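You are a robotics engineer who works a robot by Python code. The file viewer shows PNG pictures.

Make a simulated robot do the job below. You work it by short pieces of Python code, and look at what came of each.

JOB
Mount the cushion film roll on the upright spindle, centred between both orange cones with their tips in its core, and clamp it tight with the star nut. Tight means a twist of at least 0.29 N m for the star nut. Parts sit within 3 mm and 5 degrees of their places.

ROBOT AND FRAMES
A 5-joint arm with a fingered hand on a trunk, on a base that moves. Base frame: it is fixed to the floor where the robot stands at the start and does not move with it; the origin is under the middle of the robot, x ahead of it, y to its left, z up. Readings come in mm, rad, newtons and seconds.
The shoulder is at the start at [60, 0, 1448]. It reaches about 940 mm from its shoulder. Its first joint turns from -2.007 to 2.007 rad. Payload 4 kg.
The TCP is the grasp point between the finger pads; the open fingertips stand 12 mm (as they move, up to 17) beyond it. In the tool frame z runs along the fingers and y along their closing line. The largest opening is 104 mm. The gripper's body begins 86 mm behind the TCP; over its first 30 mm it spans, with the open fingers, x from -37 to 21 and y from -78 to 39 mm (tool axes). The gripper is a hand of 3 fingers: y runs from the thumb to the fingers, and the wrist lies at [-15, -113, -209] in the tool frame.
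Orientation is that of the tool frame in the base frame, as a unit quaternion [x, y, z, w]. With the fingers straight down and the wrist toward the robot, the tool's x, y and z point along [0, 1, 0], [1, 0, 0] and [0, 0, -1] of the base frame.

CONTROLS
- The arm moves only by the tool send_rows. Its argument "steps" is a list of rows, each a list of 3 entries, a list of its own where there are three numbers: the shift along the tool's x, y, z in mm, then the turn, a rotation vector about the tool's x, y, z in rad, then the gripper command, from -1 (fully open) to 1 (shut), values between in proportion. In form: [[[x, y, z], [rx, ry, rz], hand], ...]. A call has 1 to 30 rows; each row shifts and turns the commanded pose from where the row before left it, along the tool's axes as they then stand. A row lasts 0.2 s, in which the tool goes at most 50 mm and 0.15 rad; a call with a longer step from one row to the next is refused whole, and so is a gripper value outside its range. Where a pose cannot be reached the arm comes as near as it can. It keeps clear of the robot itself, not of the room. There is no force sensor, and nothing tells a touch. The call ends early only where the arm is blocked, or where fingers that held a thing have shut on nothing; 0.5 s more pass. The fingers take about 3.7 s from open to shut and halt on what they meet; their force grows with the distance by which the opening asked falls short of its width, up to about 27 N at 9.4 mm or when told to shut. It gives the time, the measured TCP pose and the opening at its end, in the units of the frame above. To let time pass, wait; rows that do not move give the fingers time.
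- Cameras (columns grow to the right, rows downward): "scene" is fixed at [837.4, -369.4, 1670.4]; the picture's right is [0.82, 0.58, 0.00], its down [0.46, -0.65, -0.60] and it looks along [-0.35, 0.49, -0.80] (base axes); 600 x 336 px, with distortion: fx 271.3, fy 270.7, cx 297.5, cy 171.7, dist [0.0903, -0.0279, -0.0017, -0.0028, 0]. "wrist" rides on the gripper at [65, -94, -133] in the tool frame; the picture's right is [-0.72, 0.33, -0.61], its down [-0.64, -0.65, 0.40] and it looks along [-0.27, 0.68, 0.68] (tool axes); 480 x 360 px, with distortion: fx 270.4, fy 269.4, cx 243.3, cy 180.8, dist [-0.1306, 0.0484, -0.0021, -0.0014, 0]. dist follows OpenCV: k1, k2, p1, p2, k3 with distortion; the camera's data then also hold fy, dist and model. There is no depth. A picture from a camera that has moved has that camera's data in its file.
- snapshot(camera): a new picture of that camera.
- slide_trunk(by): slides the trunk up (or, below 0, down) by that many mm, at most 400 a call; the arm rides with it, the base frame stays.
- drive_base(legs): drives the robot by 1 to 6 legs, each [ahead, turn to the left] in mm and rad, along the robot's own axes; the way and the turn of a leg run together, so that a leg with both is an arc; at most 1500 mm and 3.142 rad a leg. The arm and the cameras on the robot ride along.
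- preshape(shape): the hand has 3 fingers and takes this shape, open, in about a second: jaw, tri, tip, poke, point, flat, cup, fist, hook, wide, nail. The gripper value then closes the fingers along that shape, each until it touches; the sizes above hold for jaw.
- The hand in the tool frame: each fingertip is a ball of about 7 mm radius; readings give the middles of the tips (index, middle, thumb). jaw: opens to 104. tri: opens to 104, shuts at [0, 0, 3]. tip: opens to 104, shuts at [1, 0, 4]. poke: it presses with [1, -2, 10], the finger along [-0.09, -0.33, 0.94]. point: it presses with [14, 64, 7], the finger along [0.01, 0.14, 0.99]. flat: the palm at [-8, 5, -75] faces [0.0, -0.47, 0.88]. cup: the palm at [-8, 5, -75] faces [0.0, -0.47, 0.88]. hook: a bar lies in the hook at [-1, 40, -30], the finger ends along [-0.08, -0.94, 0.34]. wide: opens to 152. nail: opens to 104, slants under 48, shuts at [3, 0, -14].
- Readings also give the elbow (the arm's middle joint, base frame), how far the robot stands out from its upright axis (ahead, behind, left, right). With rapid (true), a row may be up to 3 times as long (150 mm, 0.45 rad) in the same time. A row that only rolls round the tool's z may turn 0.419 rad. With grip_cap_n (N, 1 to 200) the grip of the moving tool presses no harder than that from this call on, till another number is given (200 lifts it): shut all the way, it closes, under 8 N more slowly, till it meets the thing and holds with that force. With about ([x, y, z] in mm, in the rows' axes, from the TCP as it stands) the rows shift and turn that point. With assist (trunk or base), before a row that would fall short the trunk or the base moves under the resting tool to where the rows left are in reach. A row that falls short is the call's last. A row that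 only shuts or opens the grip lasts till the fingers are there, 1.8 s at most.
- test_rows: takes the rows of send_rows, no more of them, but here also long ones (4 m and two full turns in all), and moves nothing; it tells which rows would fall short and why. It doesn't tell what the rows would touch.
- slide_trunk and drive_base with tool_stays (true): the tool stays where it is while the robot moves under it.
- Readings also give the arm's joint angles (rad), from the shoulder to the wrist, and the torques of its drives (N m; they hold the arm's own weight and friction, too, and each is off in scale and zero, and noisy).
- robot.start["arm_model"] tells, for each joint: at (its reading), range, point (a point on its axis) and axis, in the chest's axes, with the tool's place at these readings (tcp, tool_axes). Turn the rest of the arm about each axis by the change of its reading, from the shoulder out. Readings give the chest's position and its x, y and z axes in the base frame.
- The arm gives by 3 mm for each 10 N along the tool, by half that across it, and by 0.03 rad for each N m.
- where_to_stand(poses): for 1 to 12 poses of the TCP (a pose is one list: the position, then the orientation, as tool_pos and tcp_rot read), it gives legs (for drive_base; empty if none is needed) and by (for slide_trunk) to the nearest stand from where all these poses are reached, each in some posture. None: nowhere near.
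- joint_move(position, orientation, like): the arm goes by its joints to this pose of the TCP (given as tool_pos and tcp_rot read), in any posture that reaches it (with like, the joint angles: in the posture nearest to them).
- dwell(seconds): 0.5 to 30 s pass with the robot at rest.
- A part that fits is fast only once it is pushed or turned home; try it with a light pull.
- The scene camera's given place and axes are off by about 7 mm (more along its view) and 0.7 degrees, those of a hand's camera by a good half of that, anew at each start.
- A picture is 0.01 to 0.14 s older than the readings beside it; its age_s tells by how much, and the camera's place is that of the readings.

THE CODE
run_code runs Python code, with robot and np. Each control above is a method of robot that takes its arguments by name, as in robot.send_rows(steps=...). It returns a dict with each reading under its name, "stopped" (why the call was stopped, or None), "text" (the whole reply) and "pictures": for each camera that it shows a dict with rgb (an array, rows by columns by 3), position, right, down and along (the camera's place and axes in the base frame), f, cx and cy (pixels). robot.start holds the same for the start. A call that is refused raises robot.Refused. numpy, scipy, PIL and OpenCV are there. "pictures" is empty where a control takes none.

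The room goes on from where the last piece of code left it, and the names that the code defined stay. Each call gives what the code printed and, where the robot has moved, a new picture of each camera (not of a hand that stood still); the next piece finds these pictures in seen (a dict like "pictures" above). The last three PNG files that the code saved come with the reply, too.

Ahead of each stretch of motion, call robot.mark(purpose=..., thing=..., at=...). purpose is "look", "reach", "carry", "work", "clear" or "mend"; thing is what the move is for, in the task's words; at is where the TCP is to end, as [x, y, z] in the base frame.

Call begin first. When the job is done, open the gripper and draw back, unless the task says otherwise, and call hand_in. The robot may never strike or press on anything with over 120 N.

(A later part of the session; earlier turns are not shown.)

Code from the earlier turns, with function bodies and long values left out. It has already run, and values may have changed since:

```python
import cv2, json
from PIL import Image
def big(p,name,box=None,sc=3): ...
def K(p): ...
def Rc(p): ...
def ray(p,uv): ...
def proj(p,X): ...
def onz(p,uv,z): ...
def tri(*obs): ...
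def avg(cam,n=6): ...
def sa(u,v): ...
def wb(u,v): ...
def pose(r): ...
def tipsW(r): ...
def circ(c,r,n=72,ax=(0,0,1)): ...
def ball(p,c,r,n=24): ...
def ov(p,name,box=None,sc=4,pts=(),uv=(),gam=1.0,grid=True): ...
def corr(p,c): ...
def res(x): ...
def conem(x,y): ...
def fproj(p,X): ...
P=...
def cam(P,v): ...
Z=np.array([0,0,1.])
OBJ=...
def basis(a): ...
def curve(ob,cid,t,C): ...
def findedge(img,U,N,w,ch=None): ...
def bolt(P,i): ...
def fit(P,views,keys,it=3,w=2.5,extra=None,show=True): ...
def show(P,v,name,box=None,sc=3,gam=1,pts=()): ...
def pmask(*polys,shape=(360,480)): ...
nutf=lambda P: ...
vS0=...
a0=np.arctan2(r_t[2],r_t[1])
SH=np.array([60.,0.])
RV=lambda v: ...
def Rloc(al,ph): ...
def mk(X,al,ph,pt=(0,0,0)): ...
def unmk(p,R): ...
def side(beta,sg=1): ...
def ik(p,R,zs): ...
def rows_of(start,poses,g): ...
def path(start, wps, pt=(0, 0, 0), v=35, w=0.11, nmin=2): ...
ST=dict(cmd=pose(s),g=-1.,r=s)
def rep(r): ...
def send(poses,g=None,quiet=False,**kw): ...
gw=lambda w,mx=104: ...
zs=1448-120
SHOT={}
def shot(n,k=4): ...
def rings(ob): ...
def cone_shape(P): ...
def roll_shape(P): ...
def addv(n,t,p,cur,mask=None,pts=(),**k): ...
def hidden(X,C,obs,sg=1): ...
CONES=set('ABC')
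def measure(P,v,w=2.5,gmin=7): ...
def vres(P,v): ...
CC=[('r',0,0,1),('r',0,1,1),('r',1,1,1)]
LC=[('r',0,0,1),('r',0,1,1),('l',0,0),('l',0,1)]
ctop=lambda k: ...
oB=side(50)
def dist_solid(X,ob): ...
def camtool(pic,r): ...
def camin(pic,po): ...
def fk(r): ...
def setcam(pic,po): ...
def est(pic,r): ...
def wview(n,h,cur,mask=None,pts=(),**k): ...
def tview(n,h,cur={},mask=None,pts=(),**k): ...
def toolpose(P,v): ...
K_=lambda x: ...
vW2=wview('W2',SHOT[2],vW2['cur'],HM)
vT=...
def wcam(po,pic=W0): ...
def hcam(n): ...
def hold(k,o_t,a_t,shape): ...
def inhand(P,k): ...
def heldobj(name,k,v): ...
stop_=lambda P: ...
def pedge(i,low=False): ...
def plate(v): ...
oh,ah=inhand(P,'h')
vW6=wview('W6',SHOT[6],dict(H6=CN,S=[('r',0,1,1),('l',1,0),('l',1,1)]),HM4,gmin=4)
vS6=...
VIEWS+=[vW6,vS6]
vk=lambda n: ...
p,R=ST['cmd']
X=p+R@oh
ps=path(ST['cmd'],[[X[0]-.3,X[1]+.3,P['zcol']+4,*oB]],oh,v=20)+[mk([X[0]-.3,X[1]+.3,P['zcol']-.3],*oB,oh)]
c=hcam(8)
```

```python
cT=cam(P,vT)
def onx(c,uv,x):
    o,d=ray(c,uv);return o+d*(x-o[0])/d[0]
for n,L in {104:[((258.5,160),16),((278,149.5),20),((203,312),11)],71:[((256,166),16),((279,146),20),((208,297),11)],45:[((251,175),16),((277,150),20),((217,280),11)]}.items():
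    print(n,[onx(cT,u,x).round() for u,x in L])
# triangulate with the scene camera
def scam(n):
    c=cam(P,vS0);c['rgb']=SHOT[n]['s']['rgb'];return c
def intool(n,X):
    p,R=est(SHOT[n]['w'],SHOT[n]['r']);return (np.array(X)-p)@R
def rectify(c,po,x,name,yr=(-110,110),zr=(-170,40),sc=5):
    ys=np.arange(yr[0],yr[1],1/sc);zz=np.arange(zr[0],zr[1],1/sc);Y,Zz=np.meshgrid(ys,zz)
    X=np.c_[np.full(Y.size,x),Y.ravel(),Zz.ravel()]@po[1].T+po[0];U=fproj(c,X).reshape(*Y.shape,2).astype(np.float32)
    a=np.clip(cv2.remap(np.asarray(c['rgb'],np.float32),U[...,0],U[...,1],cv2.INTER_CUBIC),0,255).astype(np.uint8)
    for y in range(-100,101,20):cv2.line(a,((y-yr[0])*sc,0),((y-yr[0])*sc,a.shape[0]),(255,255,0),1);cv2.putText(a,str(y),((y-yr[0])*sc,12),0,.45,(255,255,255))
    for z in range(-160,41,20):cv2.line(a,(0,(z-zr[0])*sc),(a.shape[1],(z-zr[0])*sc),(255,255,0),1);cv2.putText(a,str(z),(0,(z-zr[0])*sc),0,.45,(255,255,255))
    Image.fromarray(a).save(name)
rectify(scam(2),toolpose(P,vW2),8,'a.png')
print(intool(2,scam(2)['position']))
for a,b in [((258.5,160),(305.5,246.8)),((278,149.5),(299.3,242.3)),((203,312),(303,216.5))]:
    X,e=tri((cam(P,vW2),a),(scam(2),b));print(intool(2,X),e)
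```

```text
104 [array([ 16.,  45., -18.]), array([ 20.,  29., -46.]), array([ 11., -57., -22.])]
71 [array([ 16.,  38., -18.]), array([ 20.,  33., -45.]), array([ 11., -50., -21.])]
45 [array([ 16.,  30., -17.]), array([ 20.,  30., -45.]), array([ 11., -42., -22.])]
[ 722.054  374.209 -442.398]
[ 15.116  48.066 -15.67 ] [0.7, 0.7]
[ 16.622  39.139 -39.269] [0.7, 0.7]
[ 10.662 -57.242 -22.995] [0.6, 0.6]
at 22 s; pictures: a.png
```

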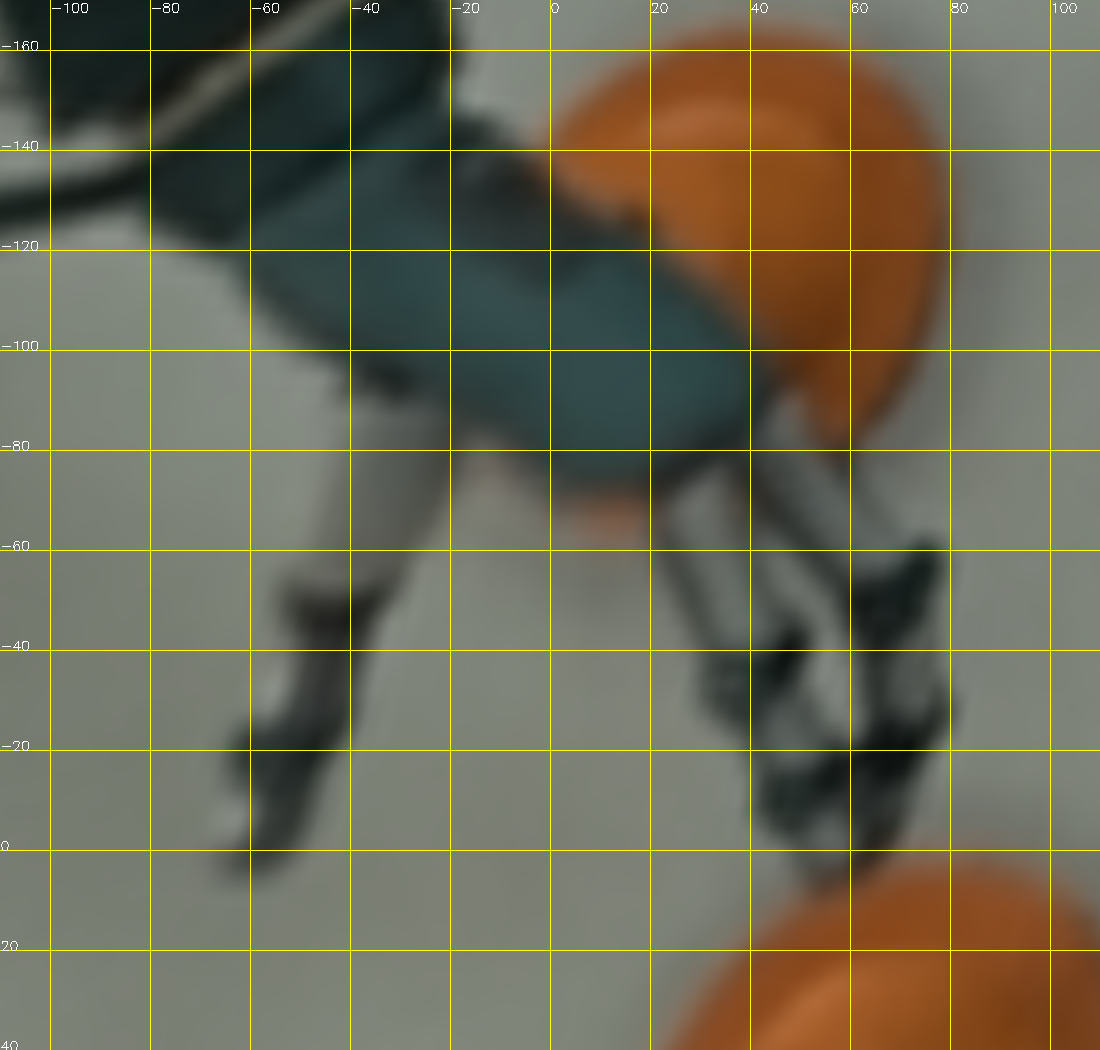

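```python
oL=(a0-np.radians(12),0.25);ptL=np.array([-2,0,3.5])
def wallpose(cen,z,o=oL,rad=54):
    X=np.array([cen[0]-rad,cen[1],z])
    for i in range(8):
        po=mk(X,*o,ptL);y=po[1][:,1]*[1,1,0];y/=np.linalg.norm(y);X=np.array([cen[0],cen[1],z])-rad*y
    return X,po
ztL=P['zt']+P['Hr'];XL,gL=wallpose((P['Lx'],P['Ly']),ztL-27);print(XL,gL[1],ik(*gL,zs))
p,R=ST['cmd'];X=p+R@ptL
back=X-95*R[:,2]
robot.mark(purpose='clear',thing='lower orange cone',at=back.tolist())
r=send([ST['cmd']],gw(68))
robot.mark(purpose='reach',thing='cushion film roll',at=gL[0].tolist())
ps=path(ST['cmd'],[[*(X-45*R[:,2]),*oB],[*back,*oB],[680,40,1010,oL[0]-.03,.55],[XL[0],XL[1],ztL+32,*oL]],ptL,v=36)
print(len(ps),robot.test_rows(steps=rows_of(ST['cmd'],ps,gw(68)))['text'])
r=send(ps,gw(68));shot(9)
c=hcam(9);ov(c,'a.png',None,3,[rings(OBJ['L'](P))]+[ball(c,t,7) for t in tipsW(r)])
OBJ['D']=lambda P:(np.array([P['Sx'],P['Sy'],P['zcol']]),Z)+cone_shape(P);CONES.add('D')
ov(scam(9),'b.png',(290,115,400,336),5,[rings(OBJ['D'](P)),rings(OBJ['L'](P))])
```

```text
[ 788.101 -122.066  927.586] [[ 0.348  0.905  0.245]
 [ 0.919 -0.381  0.103]
 [ 0.187  0.189 -0.964]] [619.822   1.334   1.171  -0.218   0.25 ]
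stop None t 22.7 pos [597.2 306.4 836.1] err [-0.737  1.637 -0.005] rot err [ 0.001 -0.    -0.001] w 69.3 
 tips [[6.4, 41.1, 4.0], [-10.5, 41.5, 3.9], [0.3, -43.7, 2.9]] 
 q [-0.457, 1.45, 0.0, 1.529, 0.0, -0.75, 0.951] tq [-0.09, -26.83, -0.69, -3.58, -0.01, -1.13, 0.0] chest [0.0, 1.2, 1327.5]
18 every row is in reach
fingertips at the last pose, as now bent (base frame): [[828.0, -130.0, 996.0], [822.0, -145.0, 993.0], [749.0, -103.0, 980.0]]
stop None t 26.7 pos [ 788.6 -119.1  989.3] err [ 0.661  1.49  -1.034] rot err [0.001 0.002 0.001] w 69.0 
 tips [[6.4, 41.1, 4.0], [-10.5, 41.5, 3.9], [0.3, -43.7, 2.9]] 
 q [0.195, 1.187, 0.0, 1.276, 0.0, -0.173, 0.251] tq [0.47, -30.19, -0.71, -5.92, 0.1, -1.11, -0.03] chest [0.1, 0.9, 1327.5]
at 27 s; pictures: scene, wrist, a.png, b.png
```

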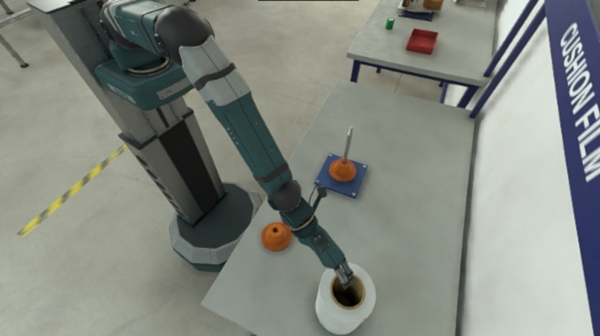

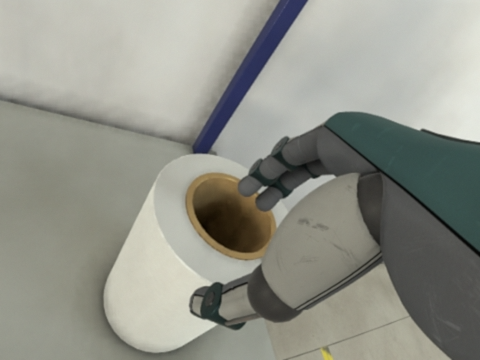

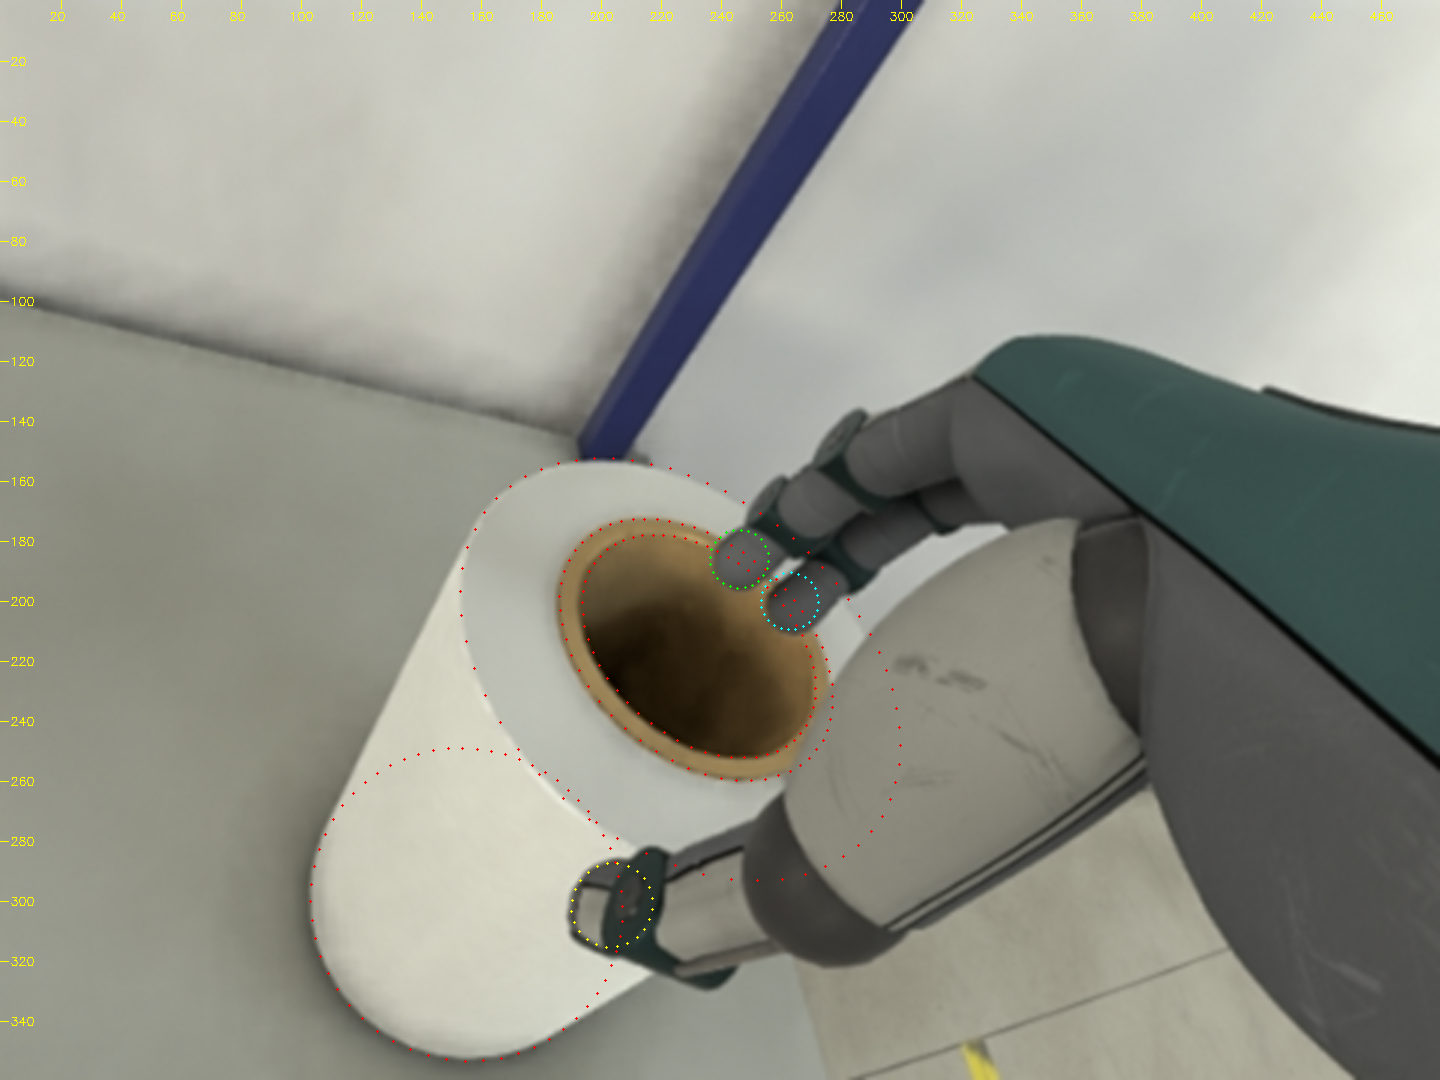

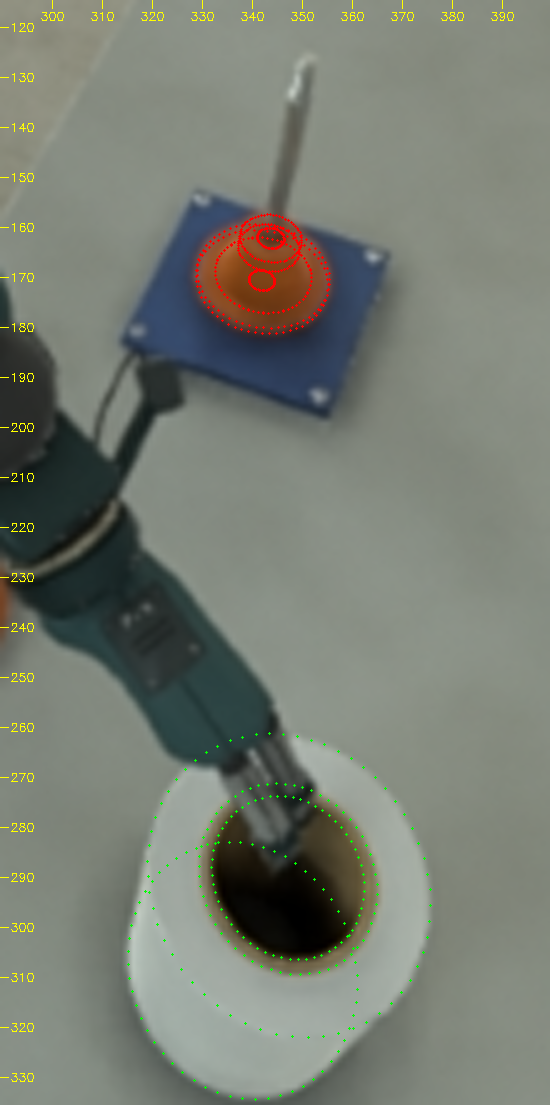

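```python
ps=path(ST['cmd'],[[*XL,*oL]],ptL,v=18)
r=send(ps+[ps[-1]]*2,list(np.linspace(gw(66),gw(54),len(ps)))+[1,1],grip_cap_n=200);shot(10)
c=hcam(10);ov(c,'a.png',(60,100,380,360),4,[rings(OBJ['L'](P))]+[ball(c,t,7) for t in tipsW(r)])
if 22<r['grip_width']<42:
    robot.mark(purpose='carry',thing='cushion film roll',at=wallpose((P['Sx'],P['Sy']),P['zcol']+8+P['Hr']-27)[1][0].tolist())
    r=send([mk(XL+[0,0,d],*oL,ptL) for d in (3,8,15,21,24)]);shot(11)
    c=hcam(11);ov(c,'b.png',(60,100,380,360),4,[rings(OBJ['L'](P))+[0,0,24]]+[ball(c,t,7) for t in tipsW(r)])
```

```text
stop None t 30.2 pos [ 786.8 -119.3  933.4] err [-1.139  1.29   2.066] rot err [-0.     0.001 -0.   ] w 26.2 
 tips [[5.8, 24.0, 3.7], [-11.2, 25.2, 4.3], [0.4, -15.5, 2.1]] 
 q [0.195, 1.325, 0.0, 1.182, 0.0, -0.218, 0.25] tq [-0.4, -30.34, -0.44, -5.89, 0.08, -0.92, 0.01] chest [0.1, 1.0, 1327.5]
stop None t 31.7 pos [ 787.  -119.   955.8] err [-0.939  1.59   0.466] rot err [ 0.005  0.012 -0.001] w 23.9 
 tips [[3.5, 25.5, 4.3], [-11.7, 25.2, 4.6], [0.7, -15.7, 2.7]] 
 q [0.194, 1.264, 0.0, 1.229, 0.0, -0.195, 0.253] tq [-0.61, -47.73, -0.94, -13.0, 0.11, -5.21, 0.21] chest [1.9, -0.4, 1327.0]
at 32 s; pictures: scene, wrist, a.png, b.png
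```

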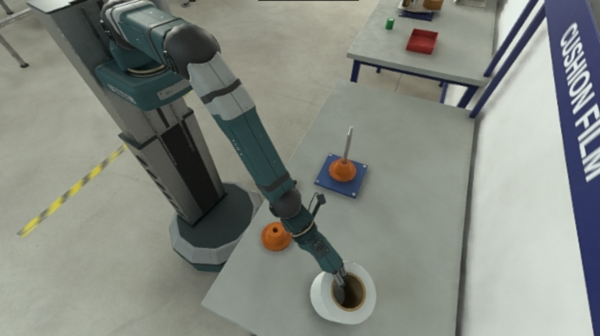

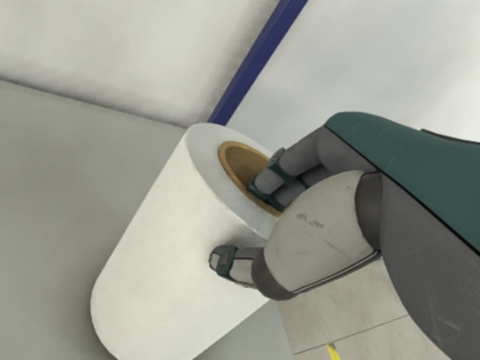

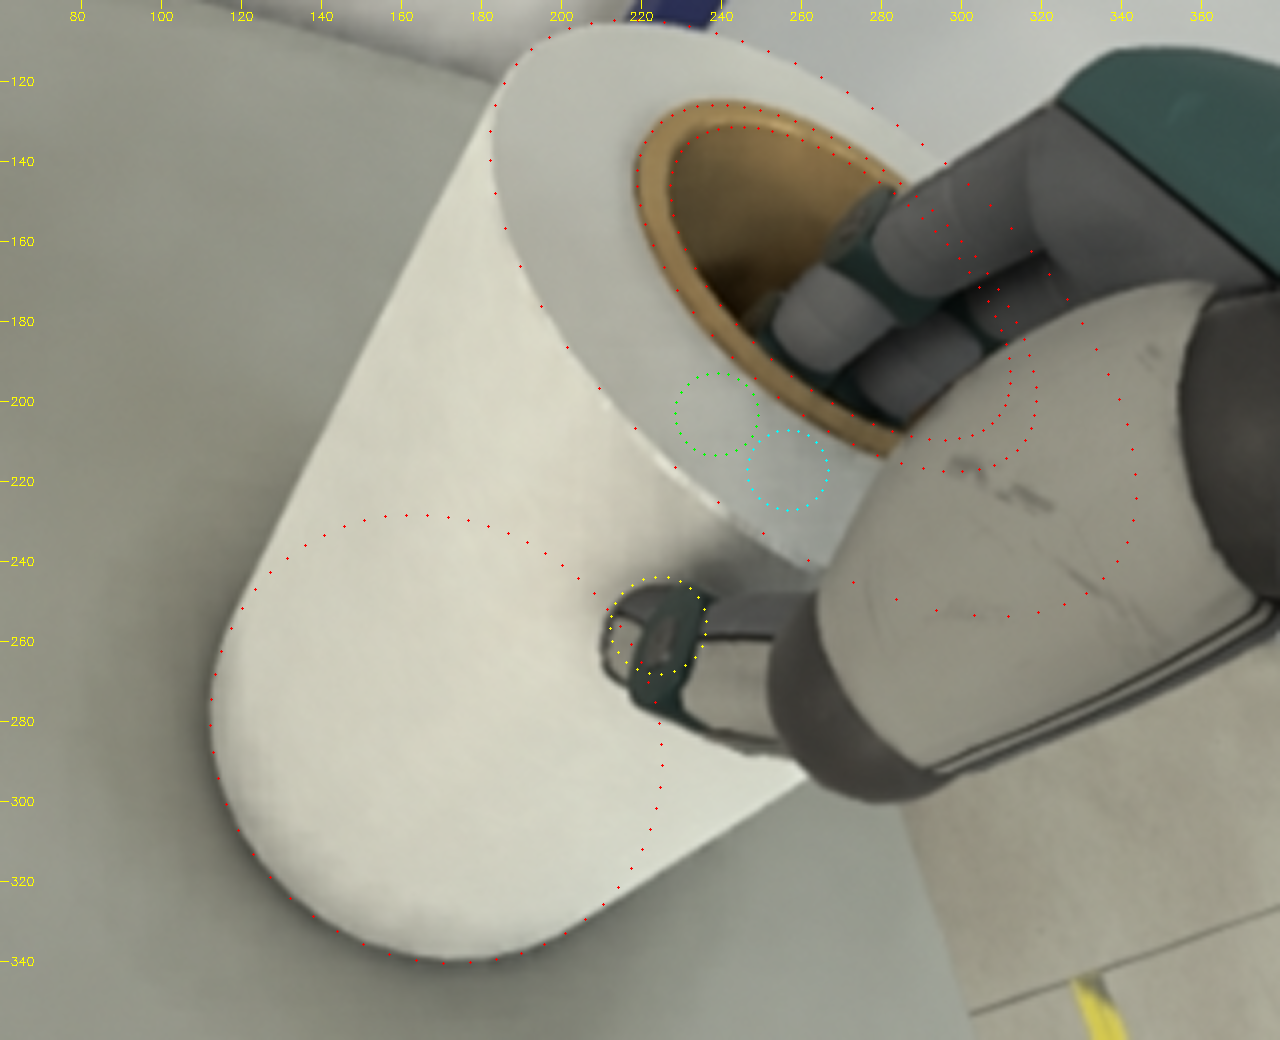

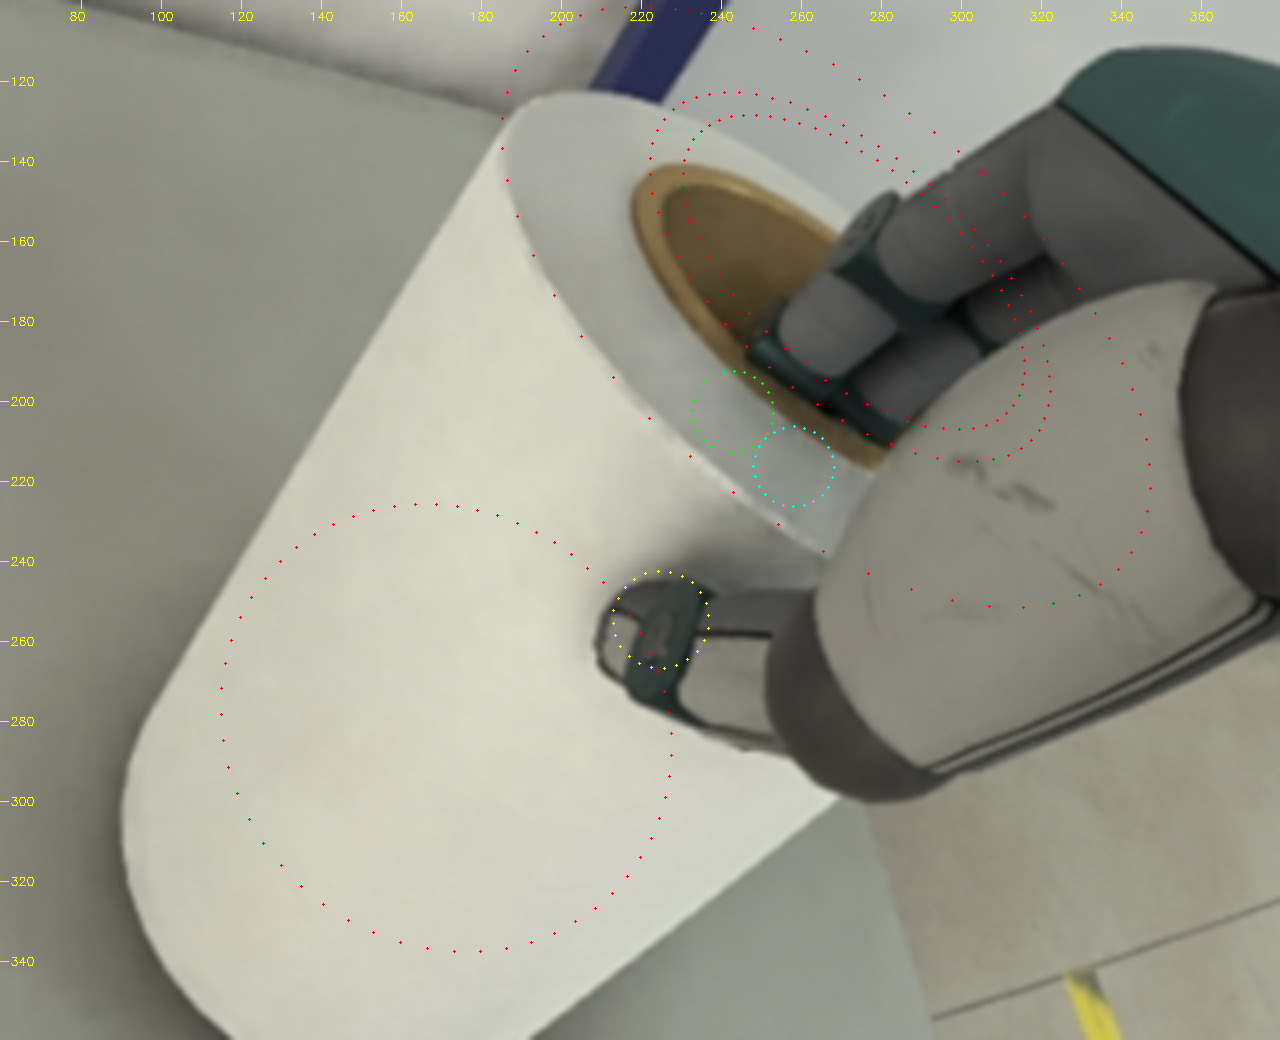

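```python
HM11=pmask([(243,185),(262,160),(280,142),(335,108),(480,138),(480,360),(430,360),(385,265),(290,304),(262,303),(250,292),(215,280),(205,265),(210,242),(260,243),(275,215),(262,208)])
LH=LC+[('x',0,0),('x',1,0)]
def rollview(n,init=None,mask=HM11,extra={},smask=None,ws=(8,4)):
    v=wview('W%d'%n,SHOT[n],dict({'R%d'%n:LH},**extra),mask,gmin=5);heldobj('R%d'%n,'k',v)
    vs=addv('S%d'%n,'s',SHOT[n]['s'],{'R%d'%n:LC},smask)
    for w in ws: fit(P,[v],['kx','ky','kz','ka','kb'],it=1,w=w,show=False)
    fit(P,[v,vs],['kx','ky','kz','ka','kb']+vk('W%d'%n),it=3,w=2)
    o,a=OBJ['R%d'%n](P)[:2];tl=np.arccos(a[2]);ot,at=inhand(P,'k');tt=np.array(SHOT[n]['r']['fingertips'])-ot;h=tt@at
    print('bottom',o,'axis',a,'tilt',np.degrees(tl),'lowest',o[2]-70*np.sin(tl)-P['zt'],'tips depth',P['Hr']-h,'rad',np.linalg.norm(tt-np.outer(h,at),axis=1))
    return v,vs
po=est(SHOT[10]['w'],SHOT[10]['r']);o_t=po[1].T@(OBJ['L'](P)[0]-po[0]);a_t=po[1].T@Z
hold('k',o_t,a_t,roll_shape);rollview(10)
M=RV([np.radians(9),0,0]);piv=np.array([0,-10,0]);hold('k',piv+M@(o_t-piv),M@a_t,roll_shape)
vW11,vS11=rollview(11)
show(P,vW11,'a.png',(60,100,380,360),4);show(P,vS11,'b.png',(290,240,400,336),8)
```

```text
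kx=-36.6(0.1) ky=21.6(0.1) kz=184.2(0.1) ka=-0.0006(0.0007) kb=-0.0076(0.0012)
{'W10': 0.47, 'S10': 0.34}
bottom [ 838.551 -143.414  752.507] axis [-0.006  0.003  1.   ] tilt 0.3836352772266697 lowest -0.39658082299683883 tips depth [19.481 23.026 26.06 ] rad [31.812 30.574 69.951]
kx=-34.9(0.1) ky=-15.1(0.1) kz=187.8(0.1) ka=0.0359(0.0007) kb=0.0320(0.0014)
{'W11': 0.45, 'S11': 0.4}
bottom [ 805.608 -125.367  764.038] axis [ 0.17  -0.103  0.98 ] tilt 11.47273642199502 lowest -2.319337131436214 tips depth [12.964 15.612 26.983] rad [31.886 30.687 69.701]
at 32 s; pictures: a.png, b.png
```

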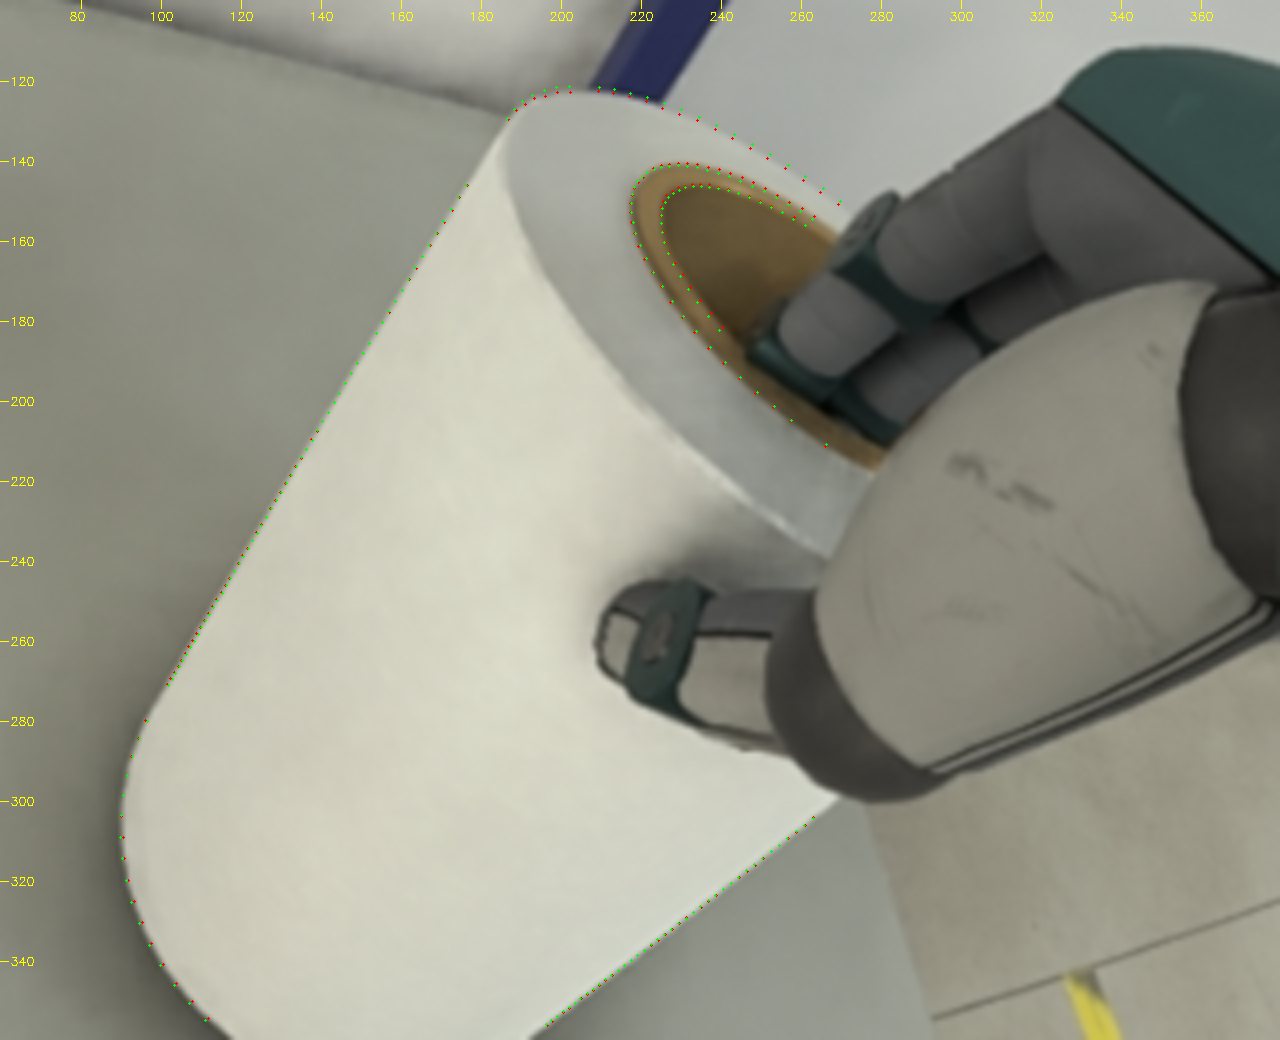

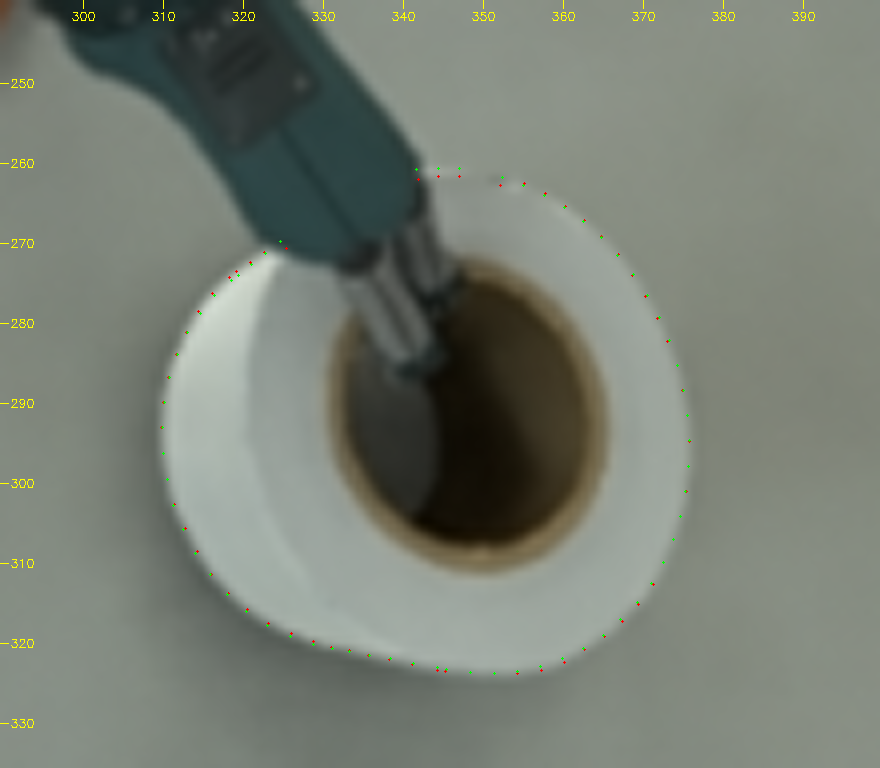

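```python
for n in (10,11):
    ov(SHOT[n]['s'],'s%d.png'%n,(320,260,365,300),20,gam=.8)
ov(SHOT[10]['w'],'a.png',(235,120,345,225),10,gam=.7)
X,e=tri((cam(P,vW11),(281,168)),(scam(11),(344.7,275.7)));p_,R_=toolpose(P,vW11);print((X-p_)@R_,e)
X,e=tri((cam(P,vW11),(297,184)),(scam(11),(341.5,284.5)));print((X-p_)@R_,e)
print([onx(cT,(279,165),x) for x in (4,7,10,13)])
```

```text
[  6.945  38.24  -31.305] [1.4, 1.4]
[-12.356  46.71  -24.704] [2.3, 2.3]
[array([  4.   ,  47.244, -24.735]), array([  7.   ,  40.321, -29.977]), array([ 10.   ,  33.398, -35.219]), array([ 13.   ,  26.475, -40.461])]
at 32 s; pictures: s10.png, s11.png, a.png
```

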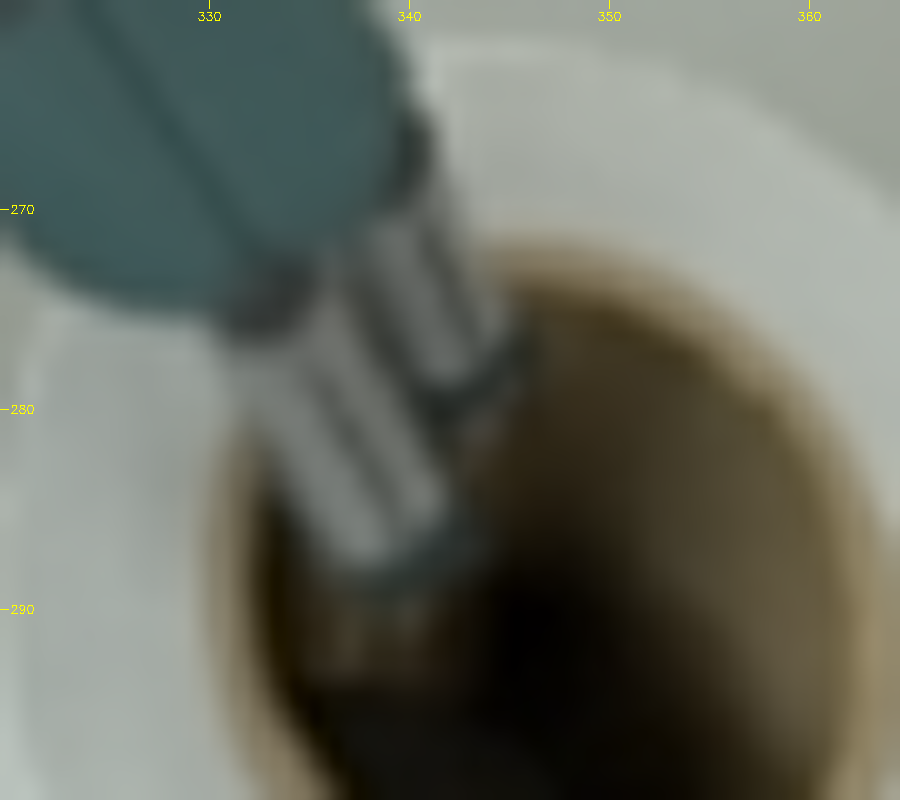

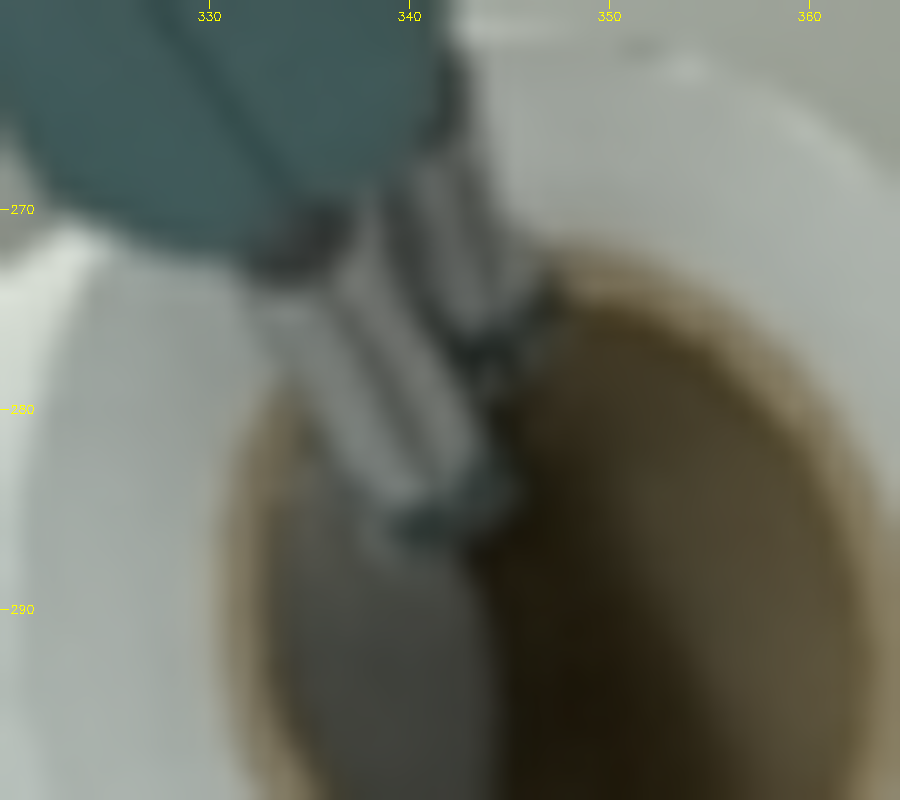

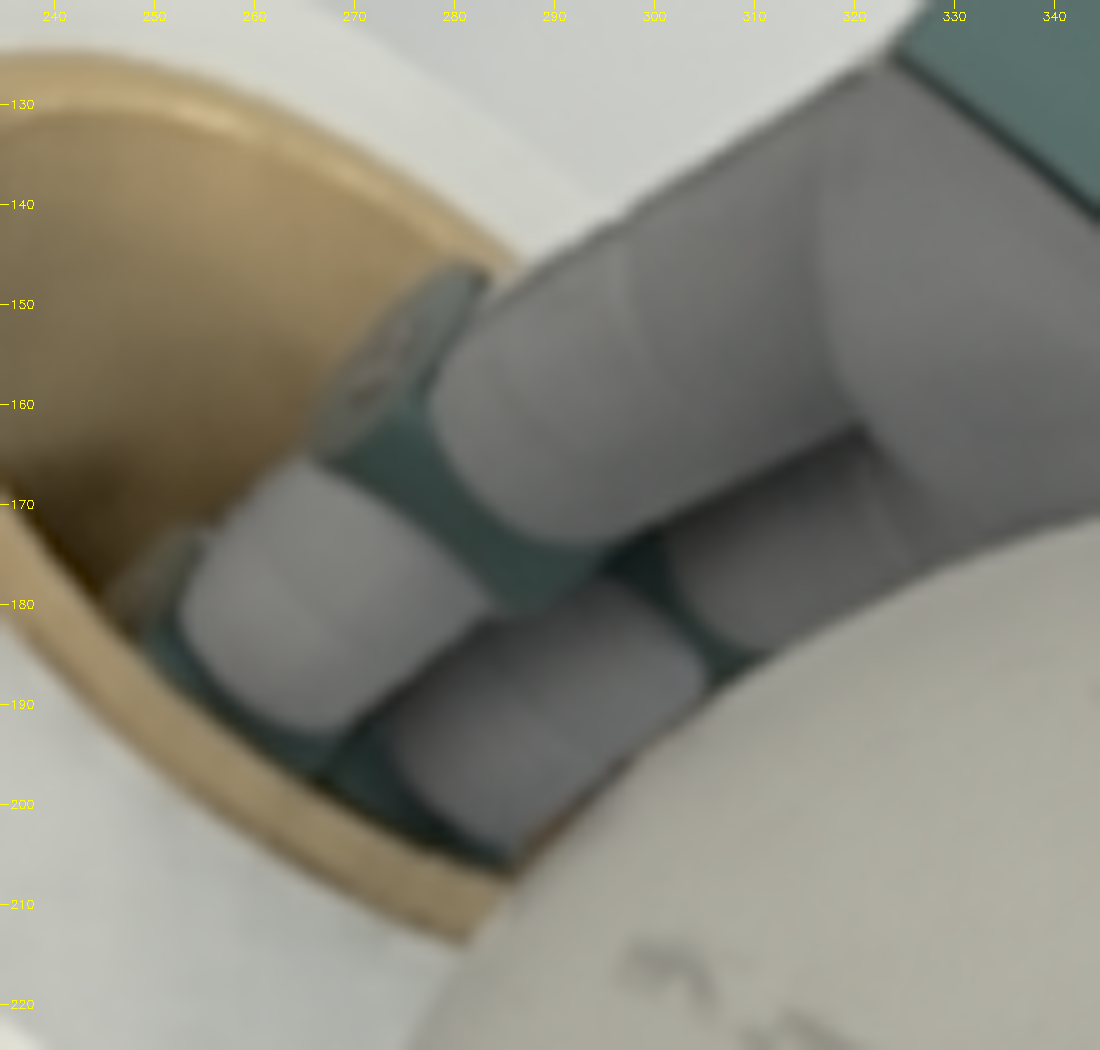

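```python
p,R=ST['cmd'];X=p+R@ptL;u=np.r_[X[:2]-SH,0];u/=np.linalg.norm(u)
X2=X-95*u+[0,12,4]
robot.mark(purpose='mend',thing='cushion film roll',at=(X2-37*u-[0,0,28]).tolist())
r=send(path(ST['cmd'],[[*X2,*oL]],ptL,v=14));shot(12)
vW12,vS12=rollview(12)
show(P,vW12,'a.png',(60,100,380,360),4)
```

```text
stop None t 34.4 pos [693.9 -92.2 960.4] err [-0.326  0.685  1.066] rot err [-0.001  0.001  0.002] w 23.9 
 tips [[3.5, 25.5, 4.3], [-10.9, 24.5, 5.1], [0.7, -16.8, 2.9]] 
 q [0.182, 1.077, 0.0, 1.691, 0.0, -0.482, 0.25] tq [0.08, -43.13, -0.4, -10.63, 0.05, -5.27, 0.21] chest [2.1, -0.4, 1327.0]
kx=-34.9(0.1) ky=-21.2(0.1) kz=187.8(0.1) ka=0.0386(0.0007) kb=0.0589(0.0013)
{'W12': 0.45, 'S12': 0.59}
bottom [708.481 -97.482 768.308] axis [ 0.186 -0.108  0.977] tilt 12.40721556248608 lowest 0.832886595085597 tips depth [11.507 14.701 27.163] rad [31.491 30.273 69.714]
at 34 s; pictures: scene, wrist, a.png
```

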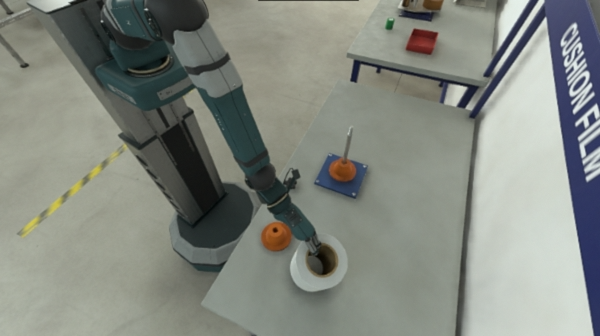

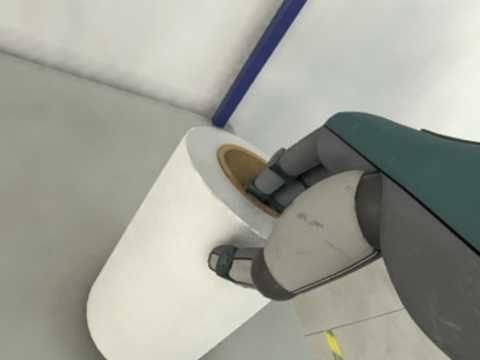

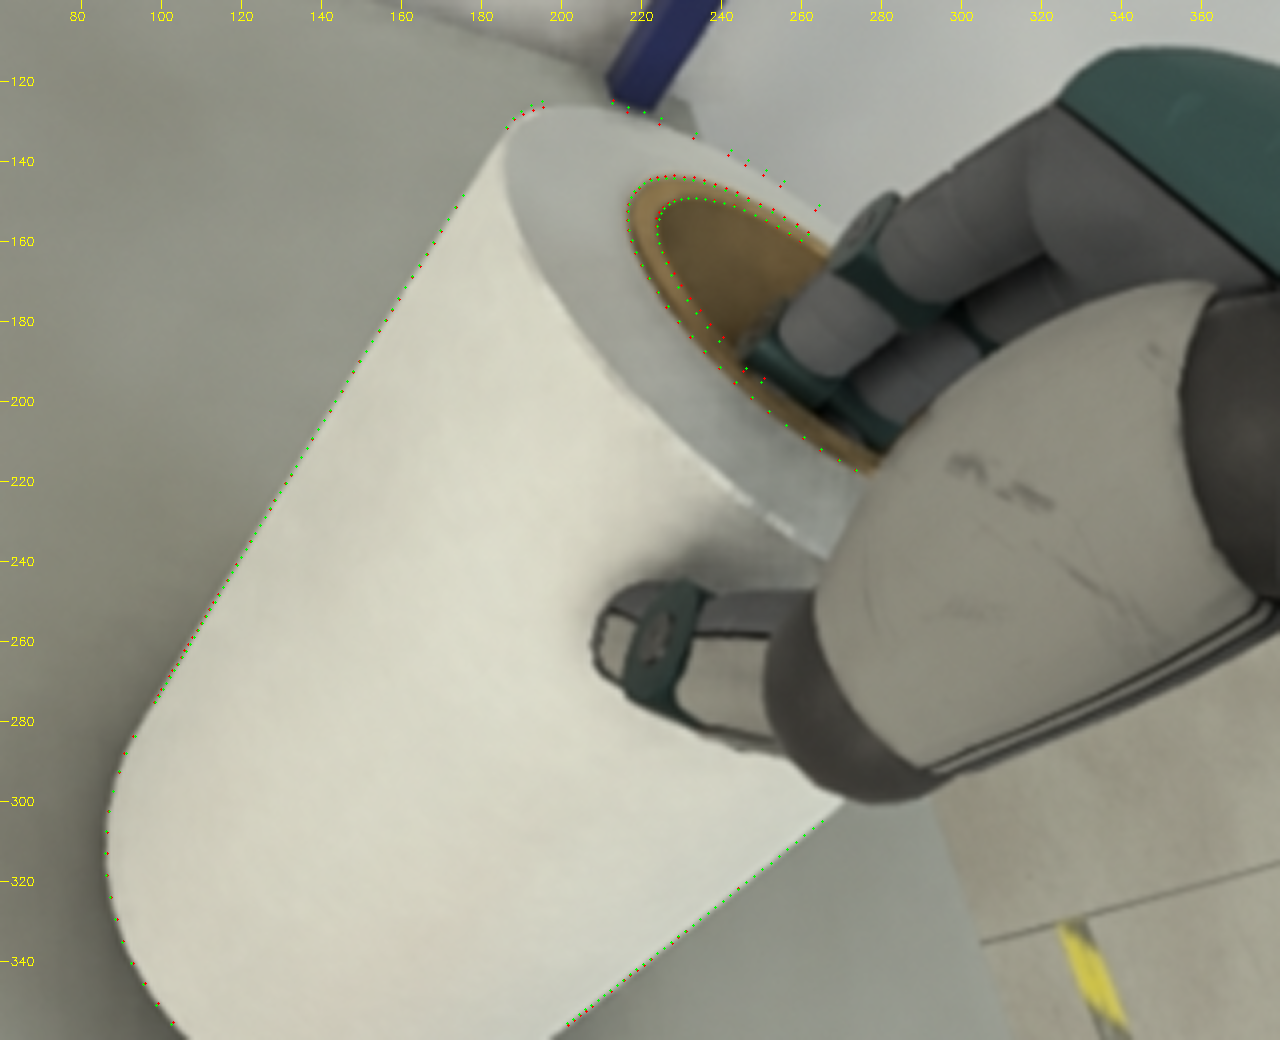

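```python
o,a=OBJ['R12'](P)[:2];hd=a*[1,1,0];hd/=np.linalg.norm(hd);tl=np.arccos(a[2]);ax=np.cross(Z,hd)
edge=o+69*(hd*np.cos(tl)-Z*np.sin(tl))
th=np.array(r['fingertips'][2]);p,R=ST['cmd'];Xt=p+R@th
ps=[]
for f in (0.03,.12,.27,.45,.63,.79,.91,.98,1):
    Xn=edge+RV(-ax*tl*f)@(Xt-edge)-Z*2.0*min(1,f*8);ps.append(mk(Xn,*oL,th))
cen=edge+RV(-ax*tl)@(o-edge);print(cen,ps[-1][0],gL[0])
r=send(ps+[ps[-1]],[1]*len(ps)+[gw(58)]);shot(13)
P.update(Mx=cen[0],My=cen[1]);OBJ['M']=lambda P:(np.array([P['Mx'],P['My'],P['zt']]),Z)+roll_shape(P)
HM13=pmask([(240,178),(262,155),(280,135),(335,108),(480,138),(480,360),(430,360),(385,275),(295,320),(262,320),(240,325),(215,315),(188,305),(192,268),(255,262),(275,215),(262,208)])
vW13=wview('W13',SHOT[13],dict(M=LH),HM13,gmin=5);vS13=addv('S13','s',SHOT[13]['s'],dict(M=LC))
fit(P,[vW13,vS13],['Mx','My'],it=2,w=7,show=False);fit(P,[vW13,vS13],['Mx','My']+vk('W13'),it=3,w=3)
show(P,vW13,'a.png',(60,80,380,360),4)
```

```text
[707.087 -96.675 753.482] [659.172 -72.177 931.6  ] [ 787.939 -120.59   931.334]
stop None t 38.3 pos [659.3 -72.  932.4] err [0.128 0.177 0.8  ] rot err [ 0.001 -0.002 -0.001] w 58.0 
 tips [[5.9, 36.0, 3.7], [-10.8, 36.1, 3.8], [-0.1, -36.6, 3.2]] 
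 q [0.159, 1.114, 0.0, 1.778, 0.0, -0.609, 0.253] tq [-1.0, -25.54, -0.42, -3.46, 0.03, -1.15, 0.06] chest [0.7, -0.2, 1326.8]
Mx=705.5(0.3) My=-96.5(0.3)
{'W13': 0.61, 'S13': 0.22}
at 38 s; pictures: scene, wrist, a.png
```

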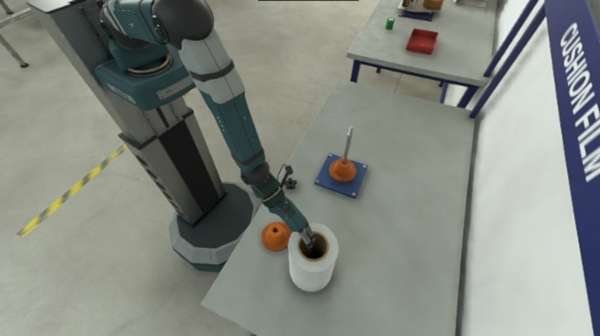

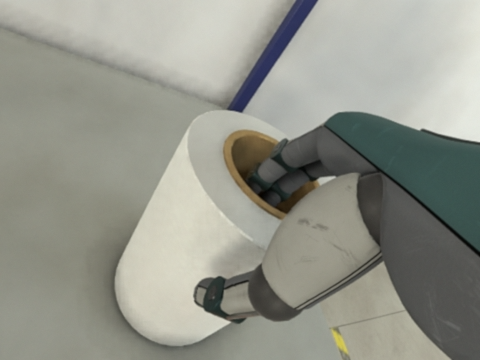

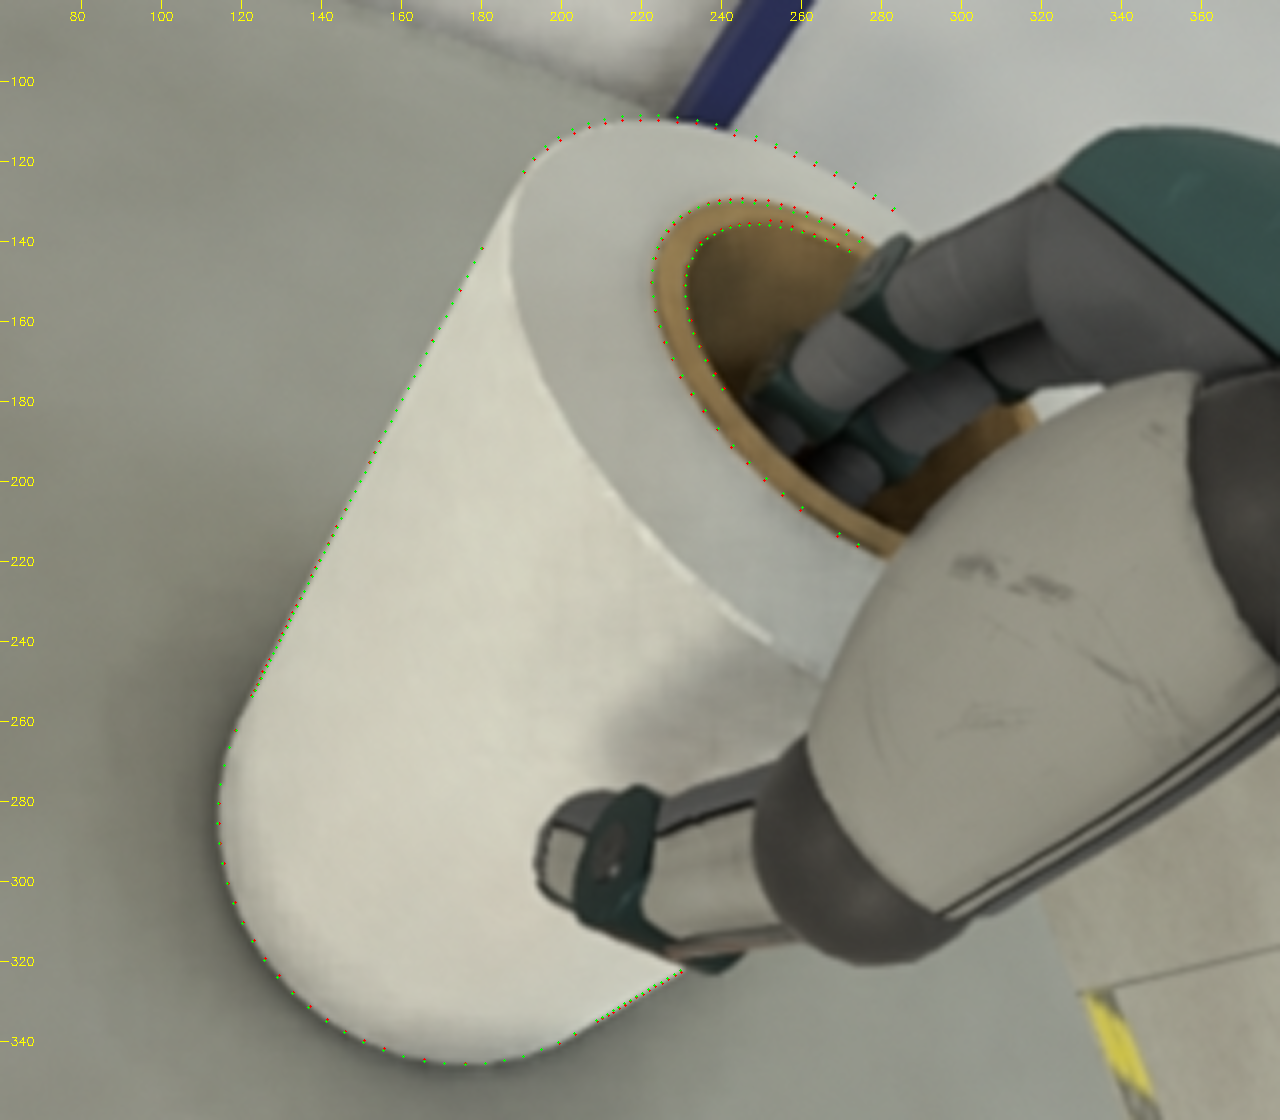

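```python
oM=(np.radians(100.6),2.96)
XM,gM=wallpose((P['Mx'],P['My']),ztL-31,oM);print(XM,gM[1],np.degrees(np.arcsin(-gM[1][2,1])),ik(*gM,zs))
for z in (1240,960):print(ik(*wallpose((P['Sx'],P['Sy']),z,oM)[1],zs))
p,R=ST['cmd'];X=p+R@ptL
ps=path(ST['cmd'],[[X[0],X[1],ztL+25,*oL],[XM[0],XM[1],ztL+50,1.3,1.6],[XM[0],XM[1],ztL+40,*oM],[*XM,*oM]],ptL,v=22,w=.14)
tp=np.array(r['fingertips'])
def wallclear(Xs):
    rr=np.linalg.norm(Xs[:,:2]-[P['Mx'],P['My']],axis=1);return np.hypot(np.maximum(np.abs(rr-54)-16,0),np.maximum(Xs[:,2]-ztL,0)).min()
cl=np.array([wallclear(tp@R.T+p) for p,R in ps]);print(len(ps),cl)
print(np.array([ik(*q,zs) for q in ps]).max(0))
tx=robot.test_rows(steps=rows_of(ST['cmd'],ps[:30],gw(58)))['text'];print(tx)
if cl.min()>11 and tx.startswith('every'):
    robot.mark(purpose='mend',thing='cushion film roll',at=gM[0].tolist())
    r=send(ps,gw(62));shot(14)
    c=hcam(14);ov(c,'a.png',None,3,[rings(OBJ['M'](P))]+[ball(c,t,7) for t in tipsW(r)])
```

```text
[759.51  -94.531 923.586] [[ 0.053 -0.894  0.445]
 [-0.998 -0.032  0.053]
 [-0.033 -0.447 -0.894]] 26.555161076684573 far 730
[693.57    1.123   0.44    1.763   2.96 ]
[688.162   1.475   0.551   1.301   2.96 ]
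28 [17.36  17.585 21.63  30.777 36.928 42.72  37.82  34.545 32.689 31.062 29.559 28.248 27.157 26.258 25.576 25.219 25.18  25.914 26.378 26.354 26.714 27.753
 28.901 24.828 14.585 14.585 14.585 14.585]
Traceback (most recent call last):
  File "code33", line 11, in <module>
    print(np.array([ik(*q,zs) for q in ps]).max(0))
          ~~~~~~~~^^^^^^^^^^^^^^^^^^^^^^^^^
ValueError: setting an array element with a sequence. The requested array has an inhomogeneous shape after 1 dimensions. The detected shape was (28,) + inhomogeneous part.
at 38 s; pictures: none, as the robot has not moved
```

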